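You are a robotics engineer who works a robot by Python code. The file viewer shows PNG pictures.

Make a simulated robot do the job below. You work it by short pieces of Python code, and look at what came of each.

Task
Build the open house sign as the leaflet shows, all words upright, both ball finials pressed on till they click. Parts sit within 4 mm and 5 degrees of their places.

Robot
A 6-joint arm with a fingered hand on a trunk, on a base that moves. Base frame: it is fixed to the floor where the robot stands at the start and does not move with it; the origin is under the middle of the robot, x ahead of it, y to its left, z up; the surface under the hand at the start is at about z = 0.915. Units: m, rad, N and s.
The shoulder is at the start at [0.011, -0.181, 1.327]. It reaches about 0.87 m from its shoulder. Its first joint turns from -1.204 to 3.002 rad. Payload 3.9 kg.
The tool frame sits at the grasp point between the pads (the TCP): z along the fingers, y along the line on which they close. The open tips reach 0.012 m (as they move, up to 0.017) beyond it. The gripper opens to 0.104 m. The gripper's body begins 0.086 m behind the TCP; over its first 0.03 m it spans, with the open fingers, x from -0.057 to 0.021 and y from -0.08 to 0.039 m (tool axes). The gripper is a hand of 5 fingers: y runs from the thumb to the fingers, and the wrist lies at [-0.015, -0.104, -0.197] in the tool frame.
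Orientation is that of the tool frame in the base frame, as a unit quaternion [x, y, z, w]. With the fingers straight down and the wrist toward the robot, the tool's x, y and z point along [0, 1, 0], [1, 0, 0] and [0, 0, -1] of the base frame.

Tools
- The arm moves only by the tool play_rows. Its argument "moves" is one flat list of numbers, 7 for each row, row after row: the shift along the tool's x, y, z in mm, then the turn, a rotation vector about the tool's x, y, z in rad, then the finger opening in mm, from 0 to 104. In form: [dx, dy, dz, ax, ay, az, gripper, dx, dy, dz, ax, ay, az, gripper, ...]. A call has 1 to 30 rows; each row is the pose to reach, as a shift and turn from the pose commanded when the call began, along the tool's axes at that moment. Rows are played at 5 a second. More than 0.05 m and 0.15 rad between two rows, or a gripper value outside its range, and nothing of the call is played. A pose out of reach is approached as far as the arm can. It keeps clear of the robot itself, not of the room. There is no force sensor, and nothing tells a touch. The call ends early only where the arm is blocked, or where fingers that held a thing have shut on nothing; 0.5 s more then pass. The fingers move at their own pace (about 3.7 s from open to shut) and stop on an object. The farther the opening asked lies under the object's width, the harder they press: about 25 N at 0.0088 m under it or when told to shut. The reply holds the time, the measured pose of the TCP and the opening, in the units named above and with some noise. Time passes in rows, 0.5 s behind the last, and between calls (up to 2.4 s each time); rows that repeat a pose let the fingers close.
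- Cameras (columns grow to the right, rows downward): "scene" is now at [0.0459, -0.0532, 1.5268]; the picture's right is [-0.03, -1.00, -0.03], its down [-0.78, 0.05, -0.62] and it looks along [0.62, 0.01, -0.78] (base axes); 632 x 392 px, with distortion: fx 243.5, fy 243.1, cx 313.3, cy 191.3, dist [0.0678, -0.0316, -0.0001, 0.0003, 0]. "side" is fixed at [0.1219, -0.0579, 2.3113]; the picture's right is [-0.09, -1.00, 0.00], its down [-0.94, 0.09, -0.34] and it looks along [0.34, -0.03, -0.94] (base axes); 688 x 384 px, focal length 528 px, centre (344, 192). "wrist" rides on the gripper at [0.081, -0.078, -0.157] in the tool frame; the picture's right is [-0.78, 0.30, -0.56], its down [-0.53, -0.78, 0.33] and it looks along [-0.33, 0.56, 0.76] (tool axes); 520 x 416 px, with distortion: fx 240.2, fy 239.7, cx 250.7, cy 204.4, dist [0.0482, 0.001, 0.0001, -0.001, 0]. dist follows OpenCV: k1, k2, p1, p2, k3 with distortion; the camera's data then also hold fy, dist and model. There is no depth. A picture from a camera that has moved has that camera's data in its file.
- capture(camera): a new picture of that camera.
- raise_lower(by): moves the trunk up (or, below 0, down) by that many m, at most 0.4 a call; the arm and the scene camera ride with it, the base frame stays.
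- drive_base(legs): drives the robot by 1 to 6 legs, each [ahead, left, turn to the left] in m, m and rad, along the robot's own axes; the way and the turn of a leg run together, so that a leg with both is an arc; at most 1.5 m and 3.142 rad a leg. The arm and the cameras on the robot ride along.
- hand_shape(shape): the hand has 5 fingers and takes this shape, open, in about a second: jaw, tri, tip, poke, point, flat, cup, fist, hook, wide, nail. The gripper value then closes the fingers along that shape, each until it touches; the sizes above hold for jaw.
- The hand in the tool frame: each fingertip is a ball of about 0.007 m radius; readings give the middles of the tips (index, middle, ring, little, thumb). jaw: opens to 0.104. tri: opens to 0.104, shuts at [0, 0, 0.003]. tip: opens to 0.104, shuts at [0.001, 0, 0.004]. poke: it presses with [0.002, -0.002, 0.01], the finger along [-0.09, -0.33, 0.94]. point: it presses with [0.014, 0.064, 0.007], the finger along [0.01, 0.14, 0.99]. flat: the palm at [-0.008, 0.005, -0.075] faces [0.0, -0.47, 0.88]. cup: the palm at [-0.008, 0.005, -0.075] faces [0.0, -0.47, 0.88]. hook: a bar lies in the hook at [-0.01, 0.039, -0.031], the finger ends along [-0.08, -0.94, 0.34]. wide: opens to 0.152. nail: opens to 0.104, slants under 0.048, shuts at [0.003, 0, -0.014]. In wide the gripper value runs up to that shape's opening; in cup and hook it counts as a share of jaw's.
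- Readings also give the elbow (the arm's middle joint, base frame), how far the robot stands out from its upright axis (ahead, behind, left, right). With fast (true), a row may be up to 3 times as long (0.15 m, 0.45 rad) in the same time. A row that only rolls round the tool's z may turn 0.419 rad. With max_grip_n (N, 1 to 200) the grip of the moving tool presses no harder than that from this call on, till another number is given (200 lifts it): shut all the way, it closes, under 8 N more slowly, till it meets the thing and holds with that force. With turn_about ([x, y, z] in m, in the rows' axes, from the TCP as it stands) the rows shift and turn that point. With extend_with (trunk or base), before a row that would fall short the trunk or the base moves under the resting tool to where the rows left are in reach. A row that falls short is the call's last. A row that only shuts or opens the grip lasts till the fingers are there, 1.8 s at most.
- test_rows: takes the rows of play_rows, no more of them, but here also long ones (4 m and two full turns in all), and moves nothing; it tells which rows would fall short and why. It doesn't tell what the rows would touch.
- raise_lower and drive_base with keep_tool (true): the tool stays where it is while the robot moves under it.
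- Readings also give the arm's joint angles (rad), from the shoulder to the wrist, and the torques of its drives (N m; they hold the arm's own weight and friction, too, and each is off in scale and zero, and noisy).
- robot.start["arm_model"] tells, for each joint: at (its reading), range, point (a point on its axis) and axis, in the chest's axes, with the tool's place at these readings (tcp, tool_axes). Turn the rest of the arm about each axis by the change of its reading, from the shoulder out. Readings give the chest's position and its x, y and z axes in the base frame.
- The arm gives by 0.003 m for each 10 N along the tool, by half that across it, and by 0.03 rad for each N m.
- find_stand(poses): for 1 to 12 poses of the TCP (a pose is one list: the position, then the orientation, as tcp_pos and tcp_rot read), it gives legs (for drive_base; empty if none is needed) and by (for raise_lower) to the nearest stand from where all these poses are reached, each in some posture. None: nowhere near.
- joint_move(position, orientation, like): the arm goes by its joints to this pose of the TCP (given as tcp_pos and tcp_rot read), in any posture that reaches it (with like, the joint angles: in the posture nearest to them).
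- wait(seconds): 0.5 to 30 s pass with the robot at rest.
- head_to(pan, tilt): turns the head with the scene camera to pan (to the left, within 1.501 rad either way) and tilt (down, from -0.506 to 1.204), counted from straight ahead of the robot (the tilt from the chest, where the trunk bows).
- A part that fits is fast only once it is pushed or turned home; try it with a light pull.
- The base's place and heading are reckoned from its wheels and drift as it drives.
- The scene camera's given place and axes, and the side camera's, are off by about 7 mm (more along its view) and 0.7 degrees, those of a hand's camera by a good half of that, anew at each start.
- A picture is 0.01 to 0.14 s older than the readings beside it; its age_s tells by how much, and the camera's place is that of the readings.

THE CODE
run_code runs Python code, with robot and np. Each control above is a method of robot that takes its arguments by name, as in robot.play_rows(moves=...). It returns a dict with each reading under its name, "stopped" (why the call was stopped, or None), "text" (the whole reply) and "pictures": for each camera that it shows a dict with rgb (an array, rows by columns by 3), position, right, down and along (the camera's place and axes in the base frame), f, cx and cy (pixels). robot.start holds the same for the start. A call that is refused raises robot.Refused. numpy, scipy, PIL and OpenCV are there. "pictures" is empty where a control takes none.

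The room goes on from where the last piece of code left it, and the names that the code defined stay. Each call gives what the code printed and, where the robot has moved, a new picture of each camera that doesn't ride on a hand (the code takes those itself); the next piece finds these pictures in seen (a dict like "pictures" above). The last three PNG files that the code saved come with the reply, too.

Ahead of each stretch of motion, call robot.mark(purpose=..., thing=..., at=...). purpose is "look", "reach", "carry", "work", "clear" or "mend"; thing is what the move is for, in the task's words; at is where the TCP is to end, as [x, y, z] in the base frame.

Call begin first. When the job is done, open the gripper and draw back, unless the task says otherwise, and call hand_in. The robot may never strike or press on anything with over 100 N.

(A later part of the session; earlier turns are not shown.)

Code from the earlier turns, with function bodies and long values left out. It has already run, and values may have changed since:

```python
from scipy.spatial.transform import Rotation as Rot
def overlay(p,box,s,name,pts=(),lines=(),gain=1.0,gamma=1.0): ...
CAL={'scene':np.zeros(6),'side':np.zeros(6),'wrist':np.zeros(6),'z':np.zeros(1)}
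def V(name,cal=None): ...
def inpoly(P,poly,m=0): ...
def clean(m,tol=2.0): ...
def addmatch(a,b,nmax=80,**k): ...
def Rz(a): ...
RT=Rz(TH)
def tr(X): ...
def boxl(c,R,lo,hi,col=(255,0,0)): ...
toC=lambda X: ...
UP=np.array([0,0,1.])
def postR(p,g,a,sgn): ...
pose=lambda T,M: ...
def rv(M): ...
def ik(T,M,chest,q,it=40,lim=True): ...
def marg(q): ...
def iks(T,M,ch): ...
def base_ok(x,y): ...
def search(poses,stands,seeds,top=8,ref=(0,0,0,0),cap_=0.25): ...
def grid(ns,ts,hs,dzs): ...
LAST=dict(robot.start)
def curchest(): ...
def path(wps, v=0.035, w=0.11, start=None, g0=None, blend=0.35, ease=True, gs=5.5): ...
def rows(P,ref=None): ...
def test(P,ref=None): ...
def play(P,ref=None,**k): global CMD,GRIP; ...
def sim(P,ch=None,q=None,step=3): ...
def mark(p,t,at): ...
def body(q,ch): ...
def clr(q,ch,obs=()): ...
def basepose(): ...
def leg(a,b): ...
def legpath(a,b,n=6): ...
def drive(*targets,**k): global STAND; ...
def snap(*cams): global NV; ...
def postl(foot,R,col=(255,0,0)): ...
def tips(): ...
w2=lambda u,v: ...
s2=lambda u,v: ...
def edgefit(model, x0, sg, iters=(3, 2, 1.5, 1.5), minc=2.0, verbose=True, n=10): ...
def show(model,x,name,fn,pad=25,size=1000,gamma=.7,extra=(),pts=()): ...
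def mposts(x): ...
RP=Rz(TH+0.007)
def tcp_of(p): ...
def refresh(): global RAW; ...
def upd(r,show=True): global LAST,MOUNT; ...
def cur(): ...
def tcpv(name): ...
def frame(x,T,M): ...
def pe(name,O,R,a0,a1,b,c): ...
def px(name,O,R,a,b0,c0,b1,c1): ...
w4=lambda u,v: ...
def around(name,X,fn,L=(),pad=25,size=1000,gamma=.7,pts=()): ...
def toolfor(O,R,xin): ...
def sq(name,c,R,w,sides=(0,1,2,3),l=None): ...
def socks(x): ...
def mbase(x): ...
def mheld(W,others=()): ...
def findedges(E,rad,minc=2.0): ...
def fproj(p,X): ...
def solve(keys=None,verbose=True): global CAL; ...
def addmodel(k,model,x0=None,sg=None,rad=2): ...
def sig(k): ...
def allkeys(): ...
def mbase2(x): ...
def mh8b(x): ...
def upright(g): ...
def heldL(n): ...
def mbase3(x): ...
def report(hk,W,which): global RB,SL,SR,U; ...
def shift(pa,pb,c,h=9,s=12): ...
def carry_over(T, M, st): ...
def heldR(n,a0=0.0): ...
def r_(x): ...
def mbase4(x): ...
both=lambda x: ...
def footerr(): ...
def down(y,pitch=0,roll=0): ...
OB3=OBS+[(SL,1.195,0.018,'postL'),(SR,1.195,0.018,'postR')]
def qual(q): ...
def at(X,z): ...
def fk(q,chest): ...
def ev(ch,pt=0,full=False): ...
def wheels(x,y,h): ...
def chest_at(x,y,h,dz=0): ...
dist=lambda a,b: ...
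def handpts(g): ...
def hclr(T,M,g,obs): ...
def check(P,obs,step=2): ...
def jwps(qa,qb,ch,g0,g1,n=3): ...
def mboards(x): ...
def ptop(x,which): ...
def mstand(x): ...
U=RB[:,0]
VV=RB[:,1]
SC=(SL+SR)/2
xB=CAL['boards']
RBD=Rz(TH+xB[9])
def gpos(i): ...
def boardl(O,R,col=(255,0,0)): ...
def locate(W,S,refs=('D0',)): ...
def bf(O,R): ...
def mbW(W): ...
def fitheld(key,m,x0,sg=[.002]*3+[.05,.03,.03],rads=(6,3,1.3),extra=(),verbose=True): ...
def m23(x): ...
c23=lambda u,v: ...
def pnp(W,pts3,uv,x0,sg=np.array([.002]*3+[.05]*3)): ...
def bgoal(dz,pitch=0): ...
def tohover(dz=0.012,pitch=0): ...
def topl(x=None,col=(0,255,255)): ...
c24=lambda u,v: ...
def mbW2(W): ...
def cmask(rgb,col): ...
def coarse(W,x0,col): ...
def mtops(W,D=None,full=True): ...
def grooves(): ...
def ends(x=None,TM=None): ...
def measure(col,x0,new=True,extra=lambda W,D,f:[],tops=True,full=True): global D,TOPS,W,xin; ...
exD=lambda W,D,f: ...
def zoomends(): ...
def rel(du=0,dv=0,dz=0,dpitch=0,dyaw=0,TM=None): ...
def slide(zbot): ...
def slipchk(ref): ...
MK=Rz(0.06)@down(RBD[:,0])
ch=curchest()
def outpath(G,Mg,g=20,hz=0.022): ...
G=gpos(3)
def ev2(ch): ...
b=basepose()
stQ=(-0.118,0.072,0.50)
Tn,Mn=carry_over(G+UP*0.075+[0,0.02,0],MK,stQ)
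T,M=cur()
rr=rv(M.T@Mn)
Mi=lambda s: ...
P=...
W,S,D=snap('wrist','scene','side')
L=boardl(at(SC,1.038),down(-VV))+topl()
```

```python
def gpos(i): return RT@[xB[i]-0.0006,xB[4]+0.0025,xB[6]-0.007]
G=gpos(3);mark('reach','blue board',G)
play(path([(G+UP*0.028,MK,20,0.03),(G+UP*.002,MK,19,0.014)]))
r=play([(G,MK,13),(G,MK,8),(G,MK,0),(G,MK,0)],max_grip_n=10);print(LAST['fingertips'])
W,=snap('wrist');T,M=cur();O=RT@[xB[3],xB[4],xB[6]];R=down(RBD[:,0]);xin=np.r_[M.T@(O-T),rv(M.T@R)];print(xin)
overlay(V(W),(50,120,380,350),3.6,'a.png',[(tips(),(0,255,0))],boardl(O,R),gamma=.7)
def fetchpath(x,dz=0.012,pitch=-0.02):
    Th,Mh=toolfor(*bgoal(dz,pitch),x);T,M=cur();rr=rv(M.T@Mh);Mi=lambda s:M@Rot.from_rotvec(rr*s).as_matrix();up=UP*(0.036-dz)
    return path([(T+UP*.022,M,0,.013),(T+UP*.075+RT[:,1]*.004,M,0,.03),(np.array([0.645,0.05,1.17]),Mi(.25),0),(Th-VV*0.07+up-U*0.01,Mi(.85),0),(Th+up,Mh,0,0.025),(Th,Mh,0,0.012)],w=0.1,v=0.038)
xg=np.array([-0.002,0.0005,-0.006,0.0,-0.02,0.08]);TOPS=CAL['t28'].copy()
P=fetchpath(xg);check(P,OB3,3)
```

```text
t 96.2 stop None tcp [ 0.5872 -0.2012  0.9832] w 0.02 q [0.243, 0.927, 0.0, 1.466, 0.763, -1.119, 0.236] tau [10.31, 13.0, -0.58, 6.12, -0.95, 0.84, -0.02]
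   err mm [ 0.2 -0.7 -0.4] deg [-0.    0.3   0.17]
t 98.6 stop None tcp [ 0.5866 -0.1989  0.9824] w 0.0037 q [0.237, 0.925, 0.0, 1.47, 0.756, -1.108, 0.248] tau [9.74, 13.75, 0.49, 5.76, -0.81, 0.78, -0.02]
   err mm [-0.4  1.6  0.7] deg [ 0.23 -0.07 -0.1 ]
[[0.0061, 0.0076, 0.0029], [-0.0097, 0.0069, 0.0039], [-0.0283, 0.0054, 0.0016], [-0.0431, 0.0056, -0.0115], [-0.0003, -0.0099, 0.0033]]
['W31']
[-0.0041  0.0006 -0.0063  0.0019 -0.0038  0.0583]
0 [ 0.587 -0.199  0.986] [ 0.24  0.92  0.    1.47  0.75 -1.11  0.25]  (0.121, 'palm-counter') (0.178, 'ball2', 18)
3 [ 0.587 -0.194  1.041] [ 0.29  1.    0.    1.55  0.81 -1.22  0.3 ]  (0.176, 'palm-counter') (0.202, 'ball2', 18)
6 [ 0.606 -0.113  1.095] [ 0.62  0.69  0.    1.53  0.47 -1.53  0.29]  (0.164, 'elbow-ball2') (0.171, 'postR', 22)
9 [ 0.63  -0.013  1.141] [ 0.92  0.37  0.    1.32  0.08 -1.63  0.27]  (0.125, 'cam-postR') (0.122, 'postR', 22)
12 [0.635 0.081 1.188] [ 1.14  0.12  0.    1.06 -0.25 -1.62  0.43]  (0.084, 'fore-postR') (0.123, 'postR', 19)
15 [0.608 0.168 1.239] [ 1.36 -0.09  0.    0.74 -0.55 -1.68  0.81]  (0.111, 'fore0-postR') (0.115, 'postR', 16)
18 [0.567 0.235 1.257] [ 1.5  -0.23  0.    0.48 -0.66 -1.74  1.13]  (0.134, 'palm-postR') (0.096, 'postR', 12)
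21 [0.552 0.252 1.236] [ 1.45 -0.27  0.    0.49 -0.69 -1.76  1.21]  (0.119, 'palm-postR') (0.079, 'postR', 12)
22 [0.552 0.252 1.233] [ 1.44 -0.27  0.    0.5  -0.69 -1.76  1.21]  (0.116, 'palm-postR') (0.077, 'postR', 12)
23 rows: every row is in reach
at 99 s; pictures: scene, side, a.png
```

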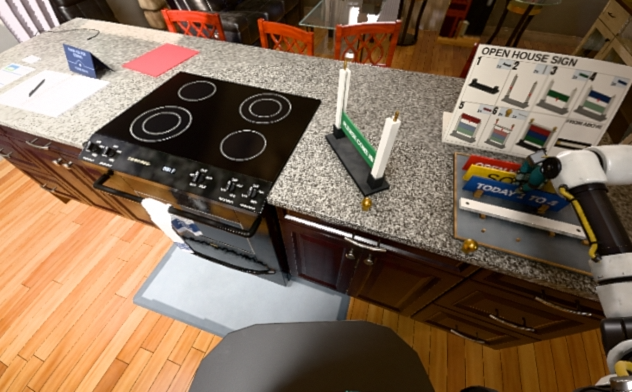

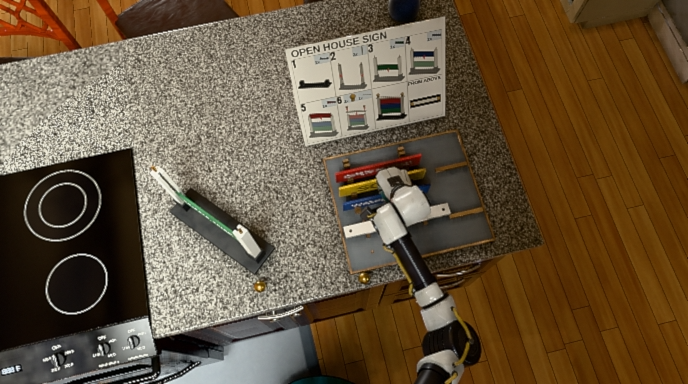

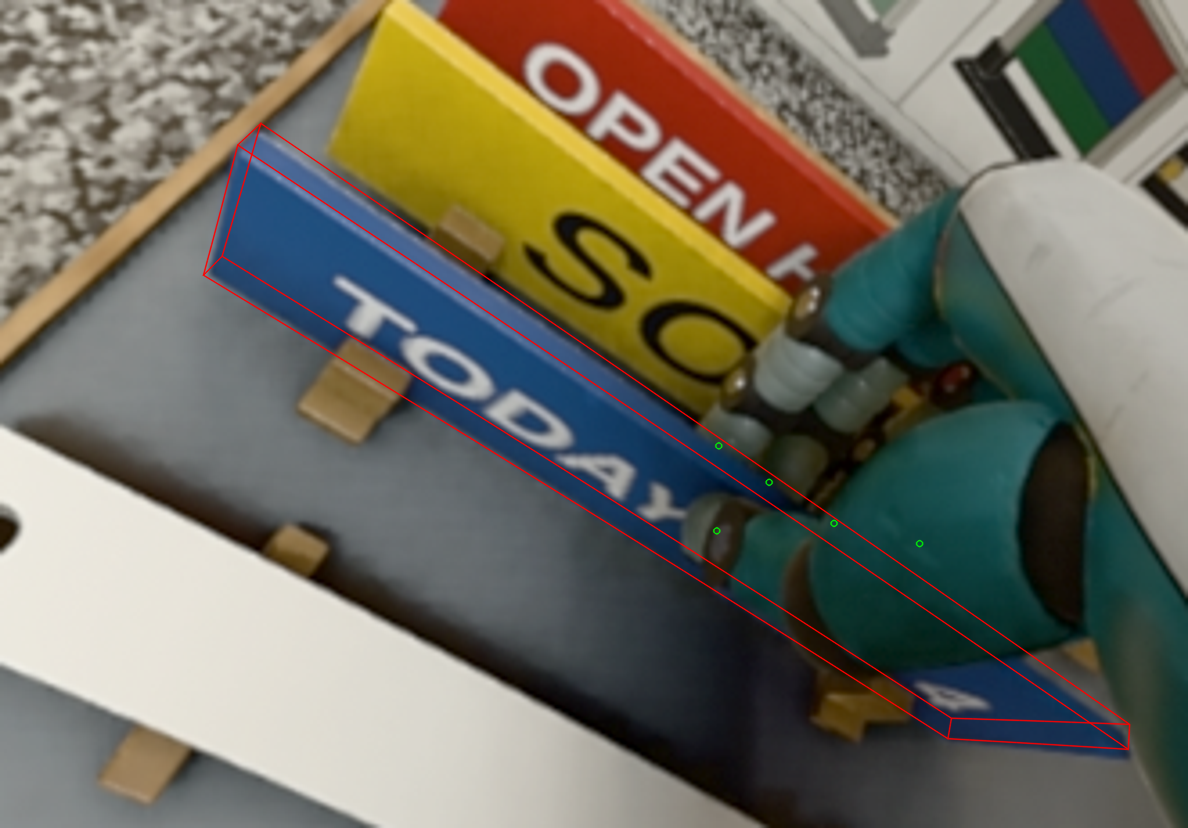

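```python
def liftpath(x):
    Th,Mh=toolfor(*bgoal(.01),x);T,M=cur();rr=rv(M.T@Mh);Mi=lambda s:M@Rot.from_rotvec(rr*s).as_matrix()
    return path([(T+UP*.022,M,0,.013),(T+UP*.08+RT[:,1]*.004,M,0,.03),(np.array([0.645,0.05,1.175]),Mi(.25),0),(Th-VV*0.075+UP*.022-U*0.01,Mi(.85),0)],w=0.1,v=0.038)
refresh();mark('carry','blue board',at(SC,1.092));play(liftpath(xg));print(LAST['fingertips'])
def inhand(col,x0):
    global xin,W
    W,=snap('wrist');xin=fitheld('h'+W[1:],mbW(W),coarse(W,x0,col),[.001]*3+[.03,.02,.02],rads=(2,1.2));show(mbW(W),xin,W,'a.png',size=1300)
inhand('blue',xin)
```

```text
t 103.2 stop None tcp [0.6014 0.1937 1.2522] w 0.0043 q [1.431, -0.131, 0.0, 0.614, -0.602, -1.693, 0.958] tau [21.82, -0.88, 0.41, 7.9, -1.34, 0.57, -0.01]
   err mm [-0.  -1.1 -1. ] deg [-0.34 -0.09  0.16]
[[0.006, 0.0084, 0.0026], [-0.0109, 0.0067, 0.0035], [-0.0278, 0.003, 0.0002], [-0.0431, 0.0056, -0.0115], [0.0007, -0.0086, 0.0012]]
['W32']

 h32 W32:-0.1 W32:0.0 W32:0.0 W32:0.1 W32:0.1 W32:-0.1 W32:0.0
h32 [ -4.5  -0.7  -6.3  38.7 -26.8 188.7] +- [0.4 0.3 0.4 3.7 5.3 2.5]
W32 (94, 120, 380, 372) 4
at 103 s; pictures: scene, side, a.png
```

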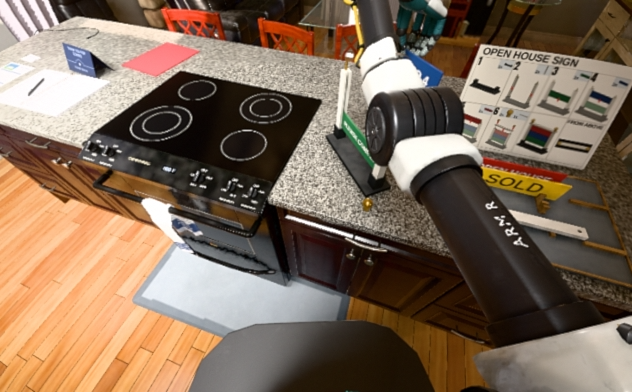

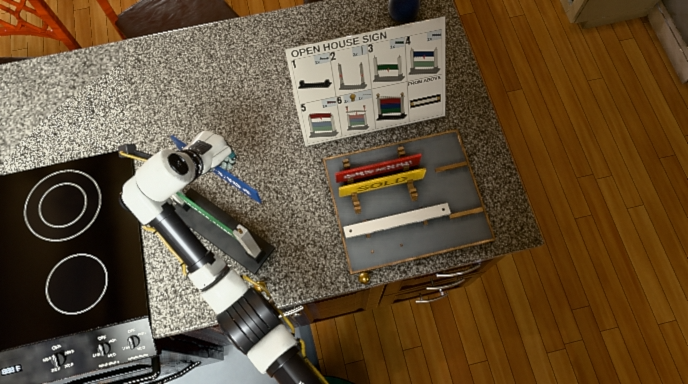

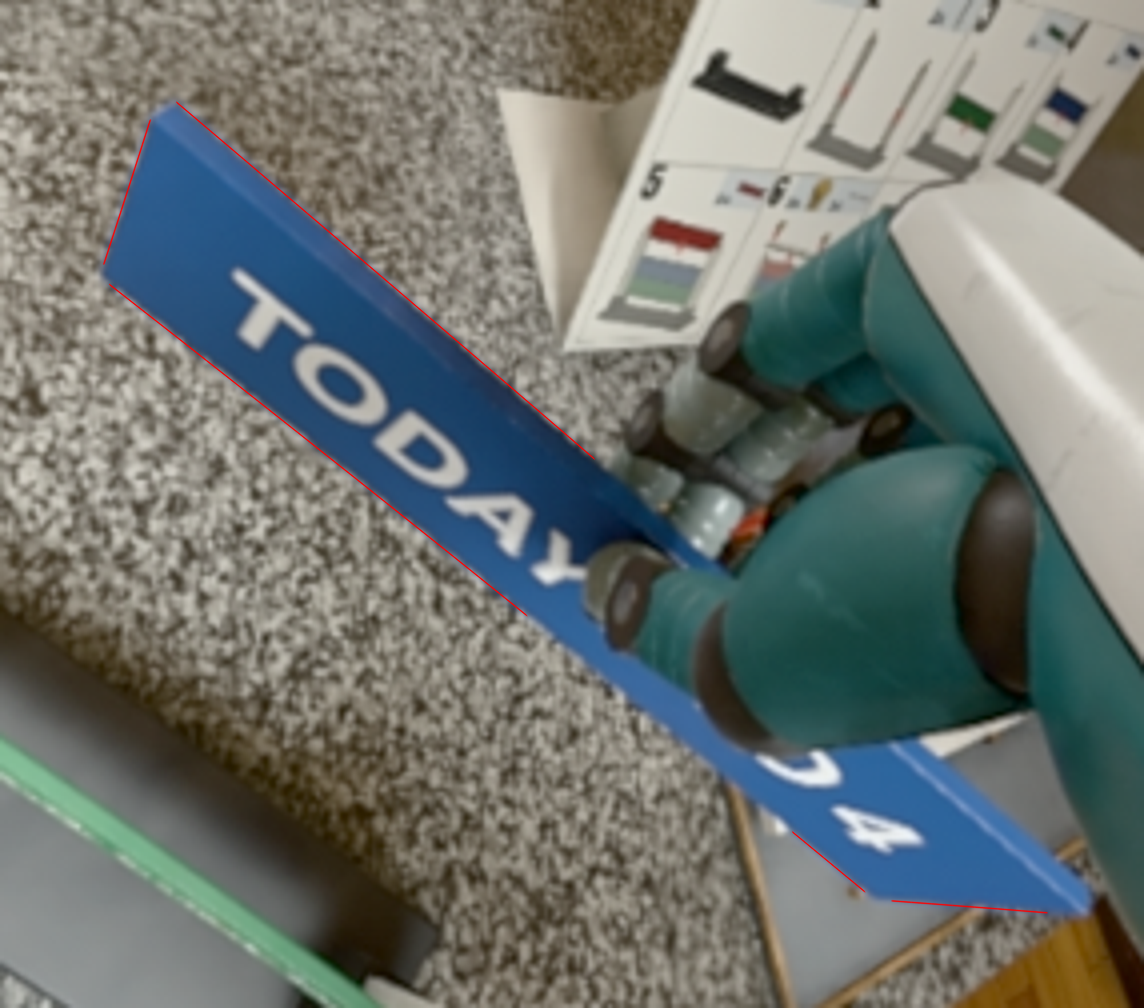

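```python
refresh();x_=xin.copy();inhand('blue',xin);print(np.round((xin-x_)*1000,1))
def hoverpath(dz=0.009):
    Th,Mh=toolfor(*bgoal(dz,-0.025),xin);return path([(Th+UP*(0.034-dz),Mh,0,0.025),(Th,Mh,0,0.012)],w=0.1)
P=hoverpath();check(P+[(*slide(1.038),0)],OB3,3);play(P)
```

```text
['W33']

 h33 W33:-0.1 W33:0.0 W33:0.0 W33:0.1 W33:0.1 W33:-0.1 W33:0.1
h33 [ -4.5  -0.8  -6.4  38.3 -26.2 188.4] +- [0.4 0.3 0.4 3.7 5.3 2.5]
W33 (94, 120, 380, 372) 4
[-0.  -0.  -0.1 -0.4  0.6 -0.3]
0 [0.598 0.198 1.252] [ 1.43 -0.14  0.    0.62 -0.61 -1.7   0.97]  (0.131, 'palm-postR') (0.111, 'postR', 8)
3 [0.563 0.243 1.254] [ 1.41 -0.25  0.    0.63 -0.69 -1.74  1.04]  (0.131, 'palm-postR') (0.095, 'postR', 12)
6 [0.554 0.254 1.232] [ 1.36 -0.27  0.    0.66 -0.72 -1.74  1.06]  (0.115, 'palm-postR') (0.081, 'postR', 12)
8 [0.553 0.253 1.092] [ 1.06 -0.28  0.    0.77 -0.78 -1.56  1.16]  (0.039, 'palm-postR') (0.05, 'postR', 20)
9 rows: every row is in reach

t 105.1 stop None tcp [0.5541 0.255  1.2295] w 0.0043 q [1.351, -0.274, 0.0, 0.667, -0.724, -1.737, 1.061] tau [21.28, -1.08, 0.03, 7.09, -1.29, 0.71, -0.02]
   err mm [-0.4  1.1 -0.3] deg [ 0.19 -0.16  0.08]
at 105 s; pictures: scene, side, a.png
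```

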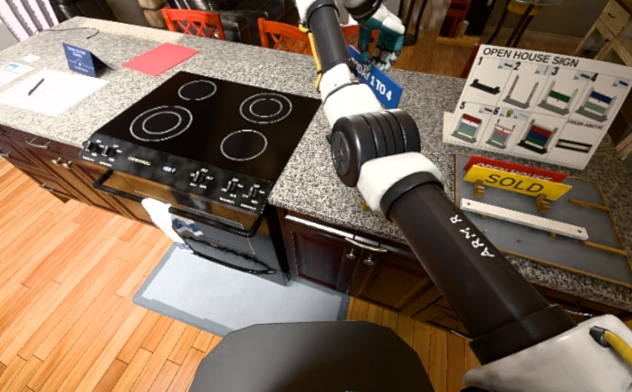

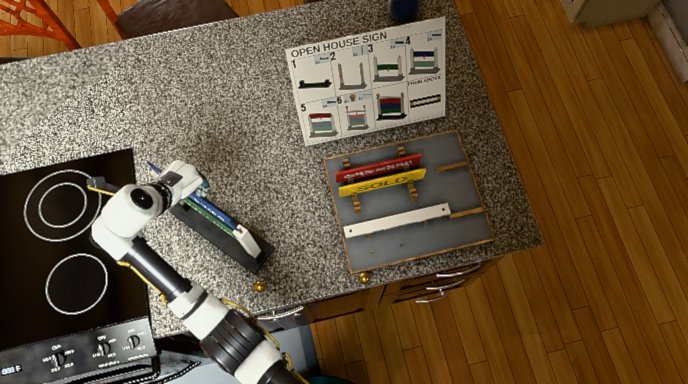

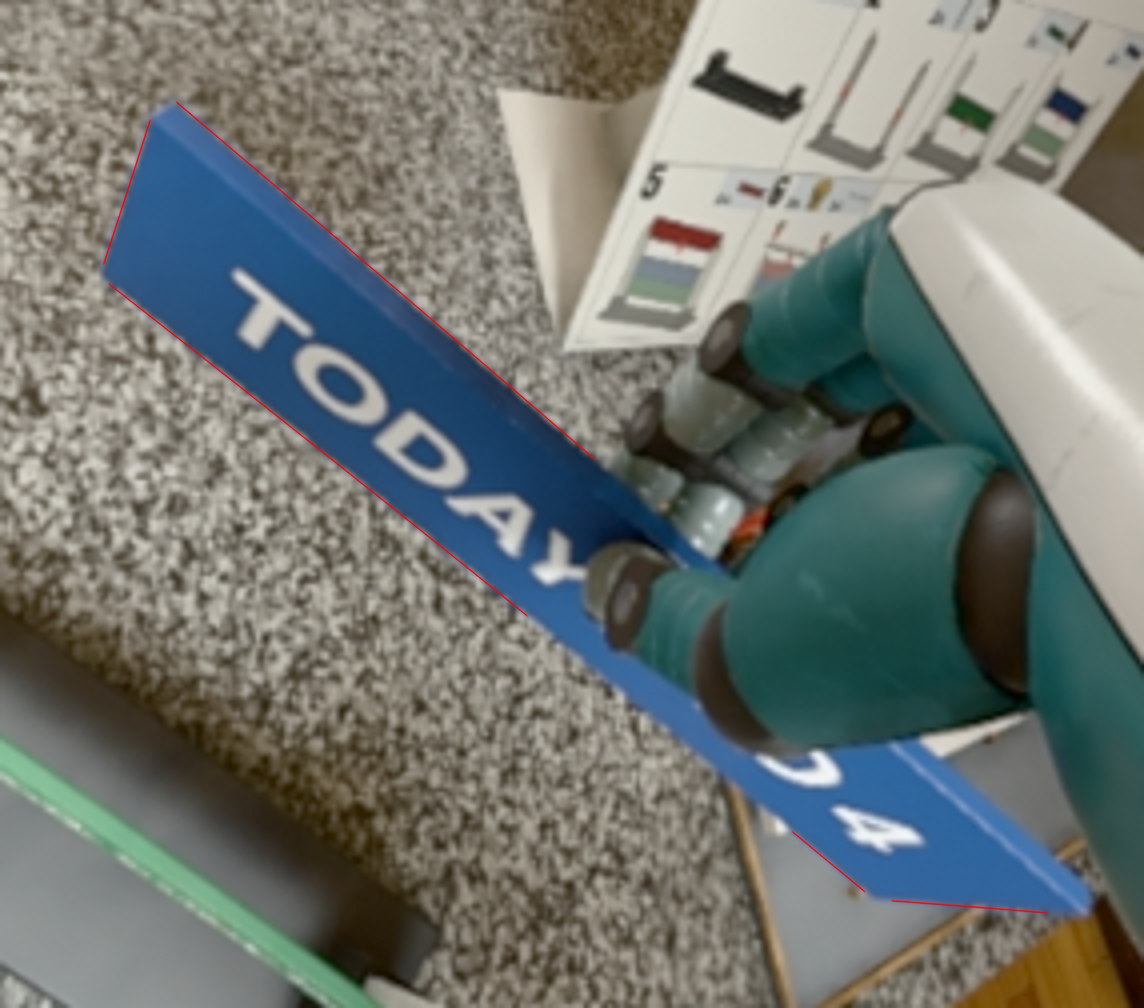

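```python
measure('blue',xin,extra=exD,full=False);zoomends();print(LAST['fingertips'])
```

```text
['W34', 'D34']
W34 W24 263 shift [-1.1815  1.2186] [0.2463 0.1863]

 h34 W34:-0.0 W34:-0.0 W34:0.0 W34:0.2 W34:-0.3 W34:0.0 W34:0.0 W34:0.0 D34:-0.1
h34 [ -4.   -2.1  -6.7  41.5 -27.2 189.4] +- [0.3 0.3 0.4 2.8 4.2 2.5]

 t34 W34:-0.0 W34:0.0 W34:0.0 W34:-0.3 W34:-0.1 W34:-0.1 W34:0.3 W34:0.2 W34:-0.0 D34:-0.1 D34:-0.2
t34 [-1.1  0.3 -0.1 -0.4  0.1 -0.1] +- [0.2 0.3 0.3 0.4 0.2 0.3]
L end [-0.3  1.6  6.4] R end [ 3.1  1.9 11.6] roll deg 0.2
W34 (69, 132, 377, 372) 4
D34 (137, 151, 254, 245) 11
[[0.006, 0.0084, 0.0026], [-0.0109, 0.0067, 0.0035], [-0.0278, 0.003, 0.0002], [-0.0431, 0.0056, -0.0115], [0.0007, -0.0086, 0.0012]]
at 105 s; pictures: a.png, b.png, c.png
```

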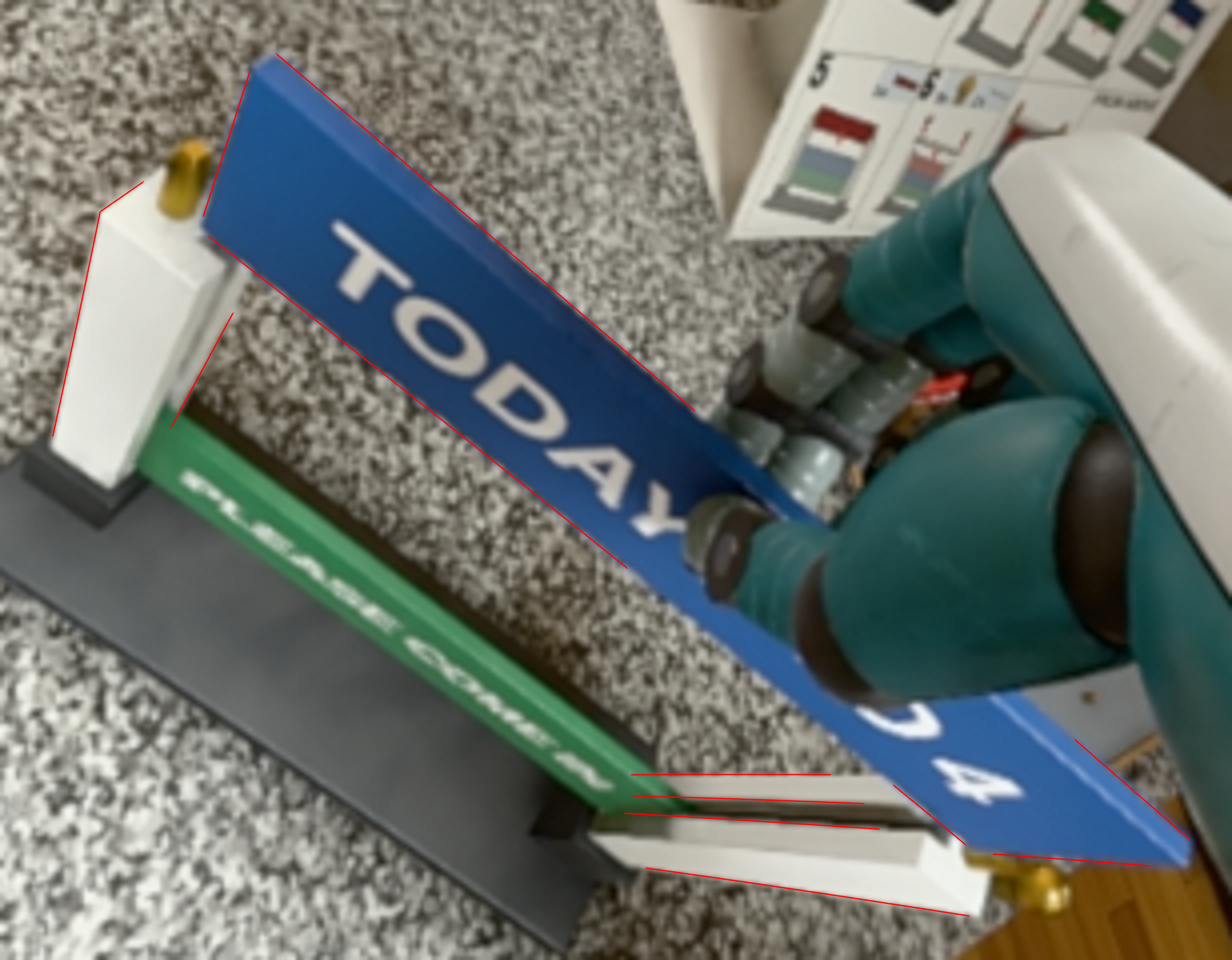

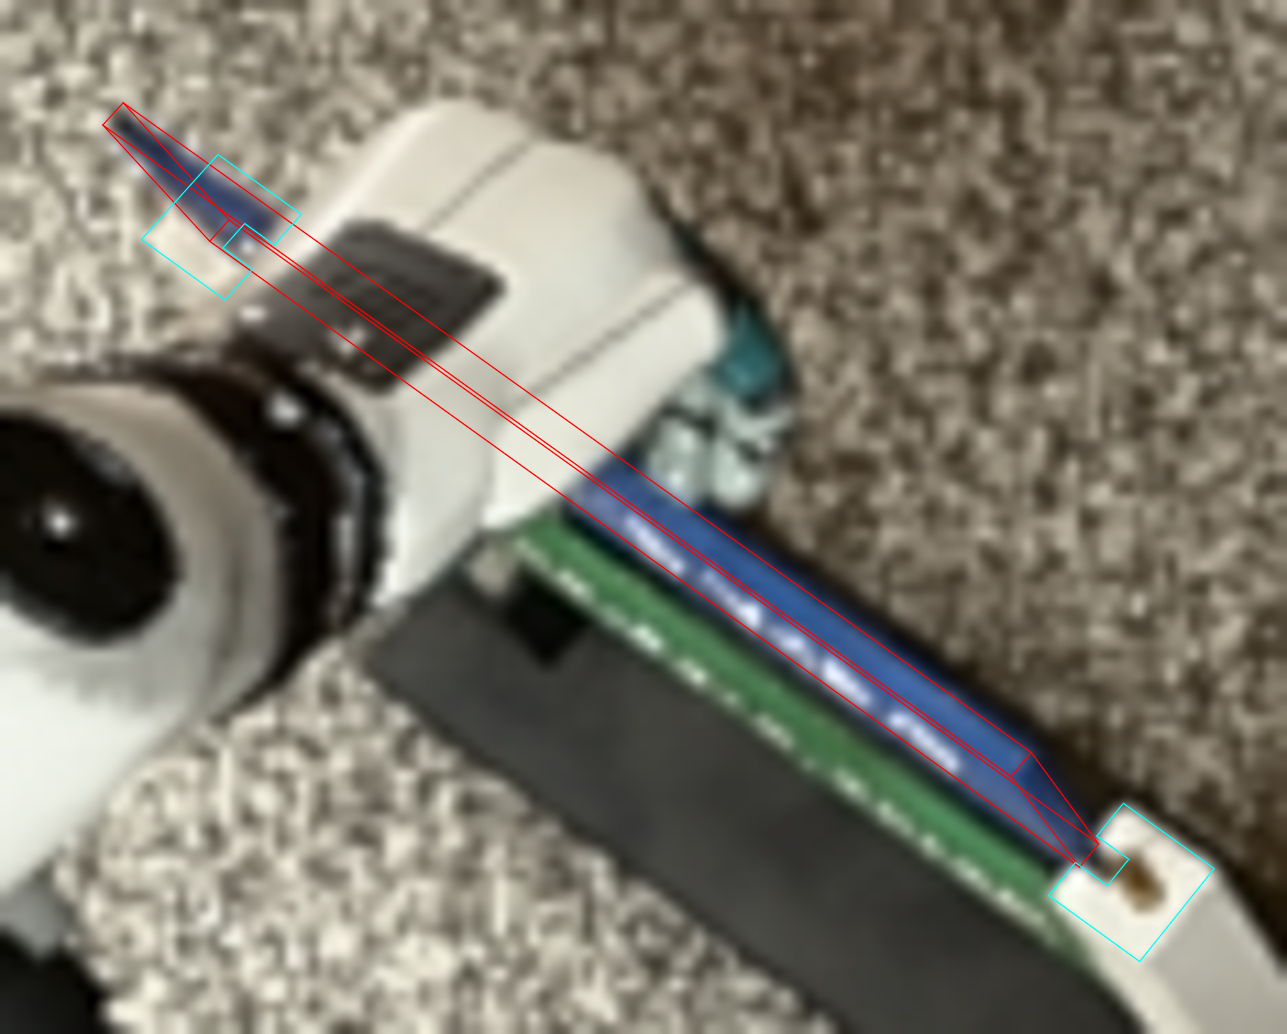

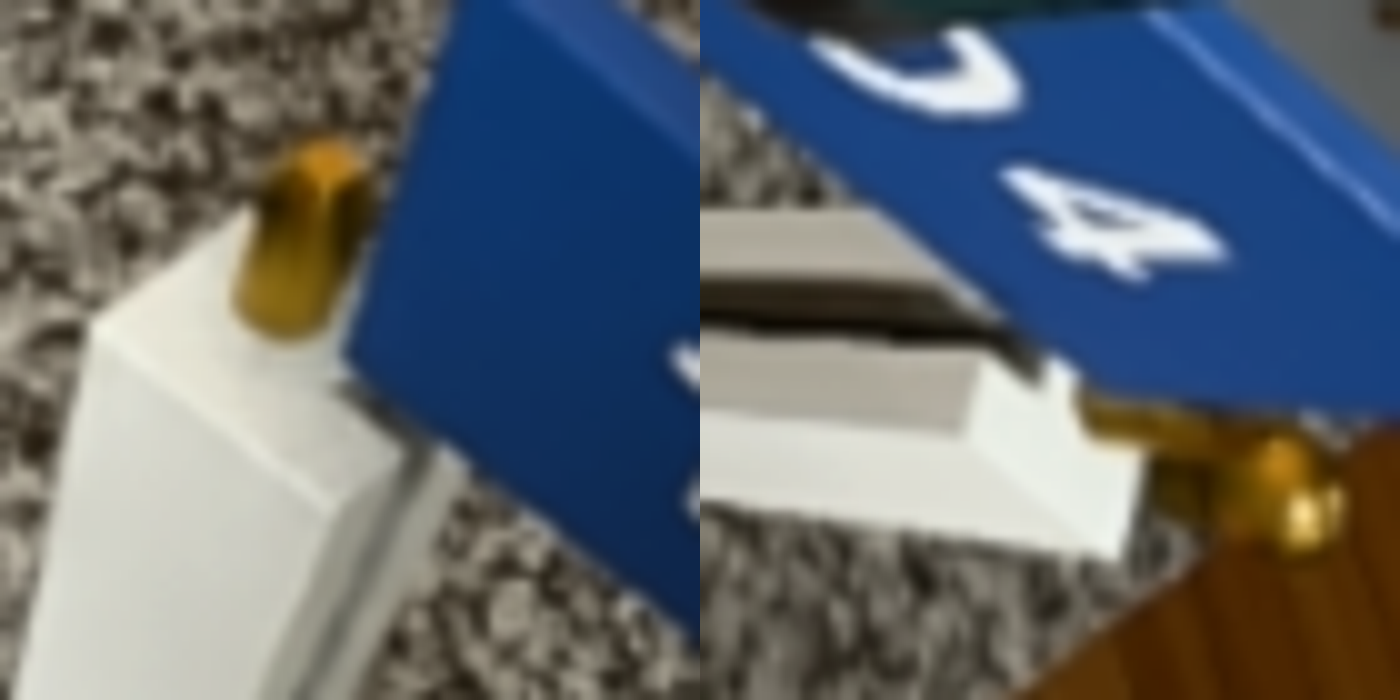

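```python
Th,Mh=toolfor(*bgoal(0.007,-0.035),xin);Th-=VV*0.0004
mark('work','blue board',at(SC,1.092))
play([(Th,Mh,0),(Th-UP*.001,Mh,0),(Th-UP*.004,Mh,0),(Th-UP*.008,Mh,0)])
measure('blue',xin,extra=exD,full=False);zoomends()
```

```text
t 106.4 stop None tcp [0.5548 0.2542 1.2204] w 0.0032 q [1.342, -0.272, 0.0, 0.651, -0.728, -1.726, 1.065] tau [20.94, -1.41, 0.63, 7.79, -1.29, 0.47, -0.13]
   err mm [-0.3  1.   0.9] deg [ 0.05 -0.   -0.07]
['W35', 'D35']
W35 W24 263 shift [0.2856 1.0472] [0.1983 0.2715]

 h35 W35:-0.2 W35:0.1 W35:-0.1 W35:0.2 W35:-0.2 W35:-0.1 W35:0.1 W35:-0.0 D35:0.0
h35 [ -3.8  -1.9  -6.6  18.7 -31.1 178.2] +- [0.3 0.3 0.4 2.7 4.2 2.3]

 t35 W35:-0.0 W35:0.1 W35:0.2 W35:-0.2 W35:-0.0 W35:-0.0 W35:0.3 W35:0.2 W35:-0.3 D35:0.1 D35:-0.2
t35 [-1.   0.1 -0.1 -0.4  0.1 -0.1] +- [0.2 0.3 0.3 0.4 0.2 0.3]
L end [-1.   0.3 -4.6] R end [ 2.5 -2.1  4.2] roll deg -1.3
W35 (66, 134, 378, 375) 4
D35 (139, 153, 254, 245) 11
at 106 s; pictures: scene, side, a.png, b.png, c.png
```

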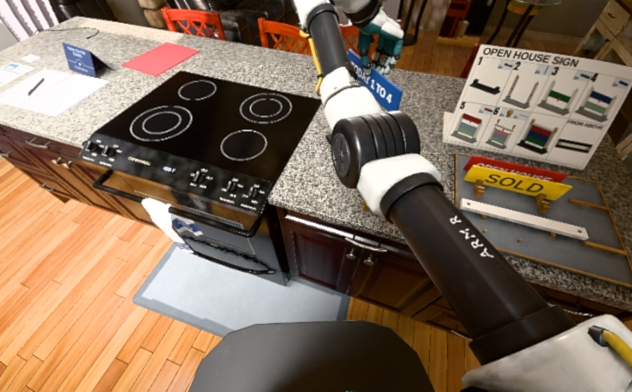

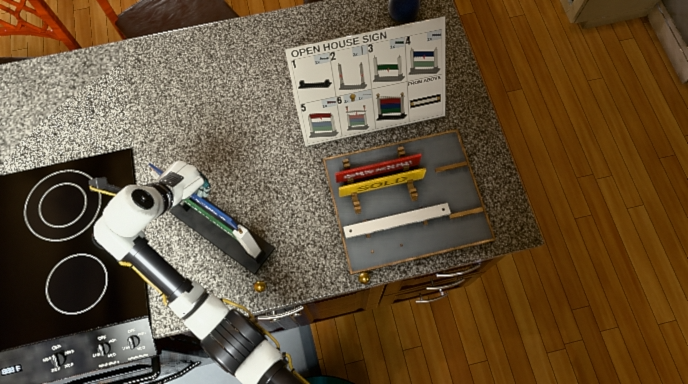

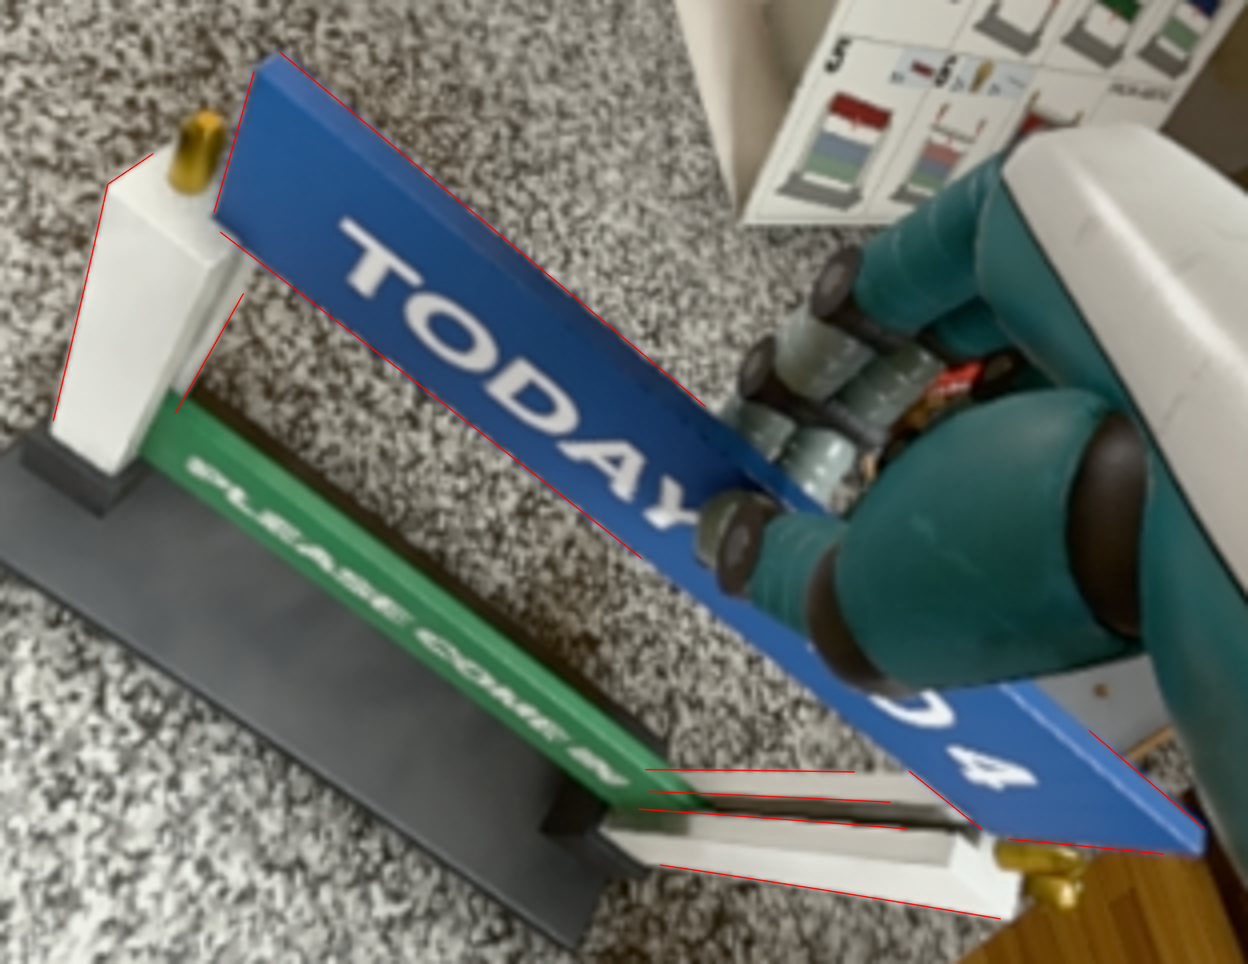

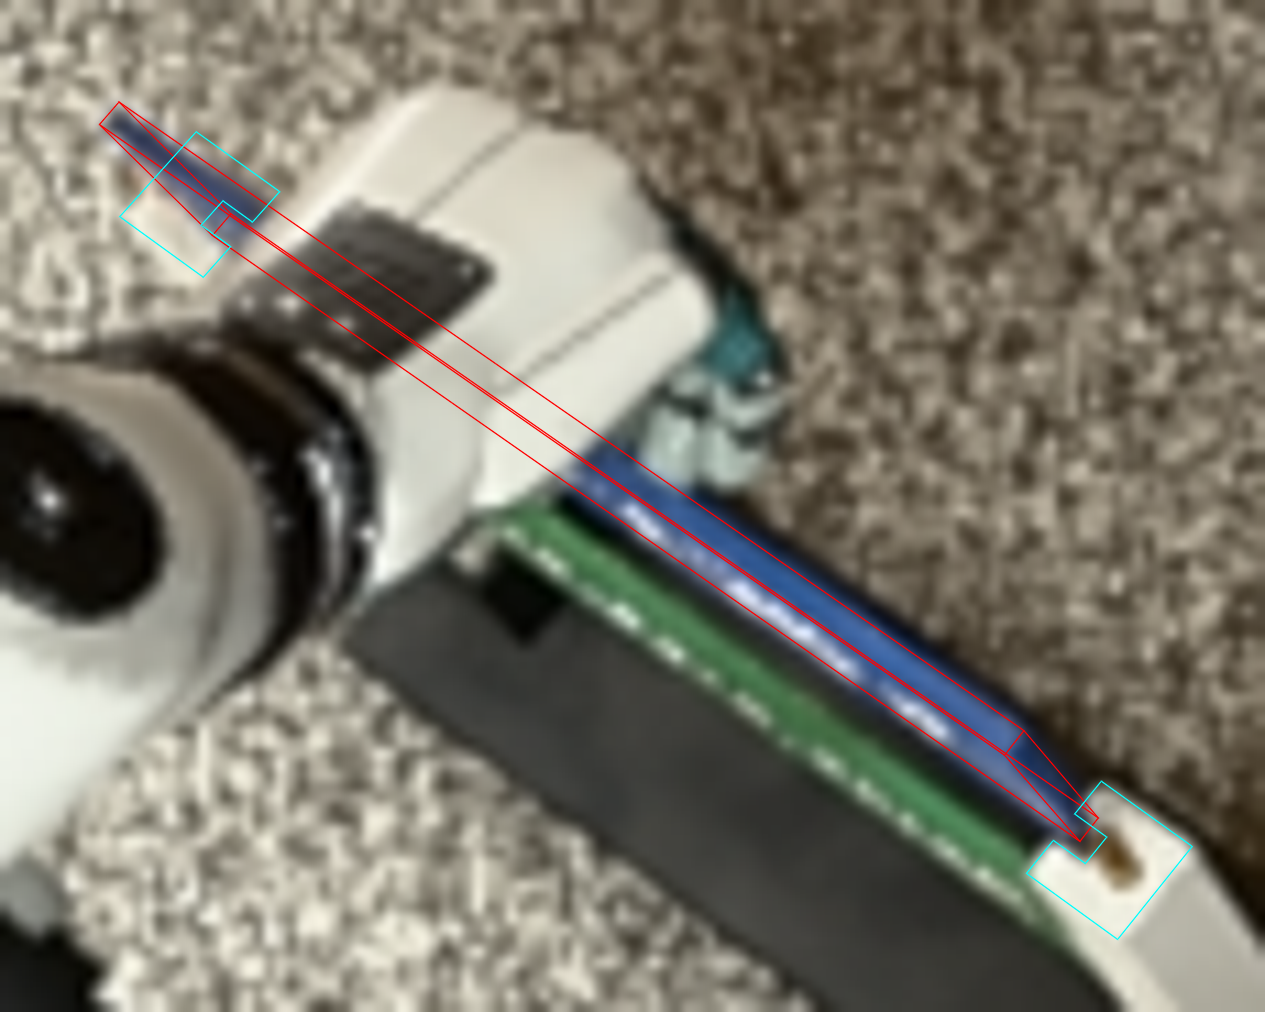

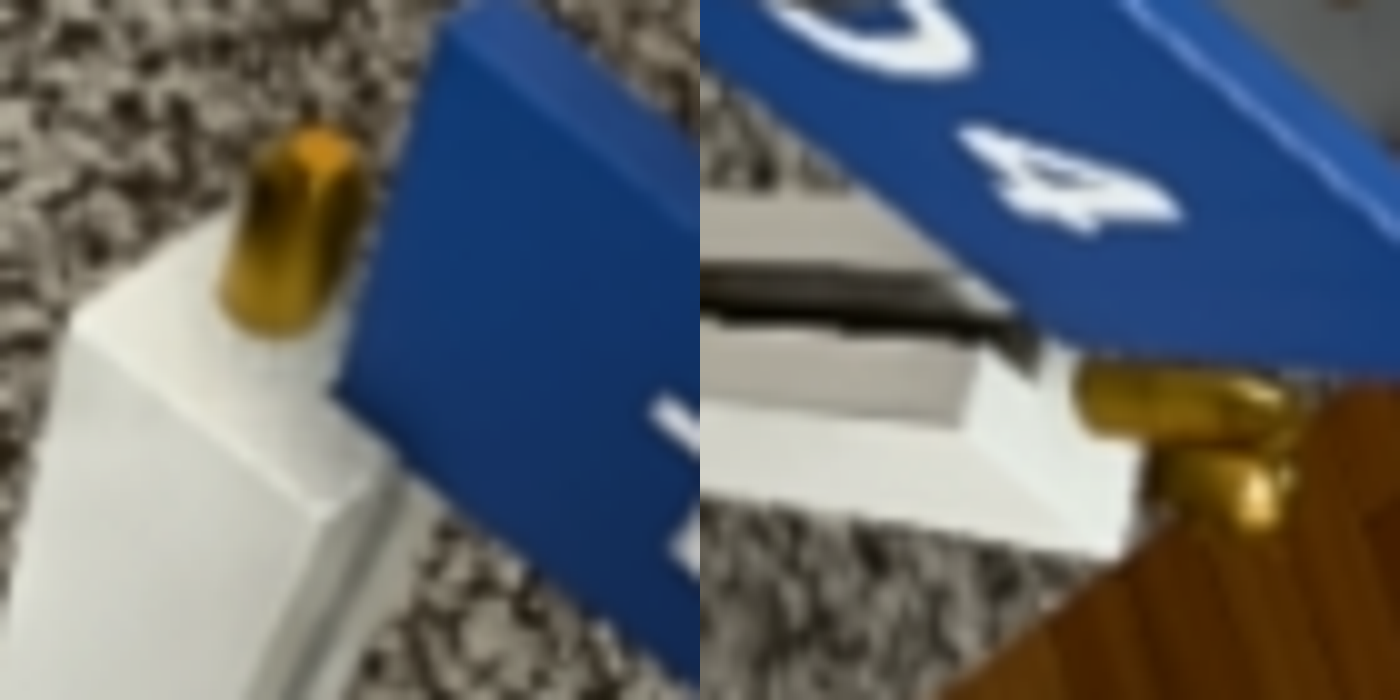

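```python
refresh();a_=(-.0007,.0008)
play([(*rel(*a_,-.001,.002,-.009),0),(*rel(*a_,-.003,.012,-.009),0),(*rel(*a_,-.006,.024,-.009),0),(*rel(*a_,-.010,.032,-.009),0)])
measure('blue',xin,extra=exD,full=False);zoomends()
```

```text
t 107.6 stop None tcp [0.5518 0.2511 1.2099] w 0.0032 q [1.285, -0.278, 0.0, 0.737, -0.744, -1.731, 1.07] tau [20.46, -2.58, 0.42, 8.18, -1.38, 0.44, -0.06]
   err mm [-0.9 -1.9 -0.4] deg [-0.13  0.35 -0.42]
['W36', 'D36']
W36 W24 257 shift [1.3458 2.5289] [0.6184 0.3009]

 h36 W36:0.1 W36:-0.4 W36:0.0 W36:-0.0 W36:-0.0 W36:-0.0 W36:0.1 W36:0.0 D36:-0.1
h36 [ -3.1  -2.1  -6.8  15.6 -24.4 173.3] +- [0.3 0.3 0.4 3.1 4.5 2.6]

 t36 W36:-0.1 W36:0.1 W36:0.2 W36:-0.4 W36:-0.2 W36:-0.0 W36:0.2 W36:0.2 W36:-0.2 D36:0.1 D36:-0.2
t36 [-1.2  0.1 -0.1 -0.3  0.1 -0.1] +- [0.2 0.3 0.3 0.4 0.2 0.3]
L end [ -2.7  -0.3 -10.9] R end [  0.3  -0.1 -10.1] roll deg -1.2
W36 (68, 134, 377, 372) 4
D36 (141, 155, 254, 245) 11
at 108 s; pictures: scene, side, a.png, b.png, c.png
```

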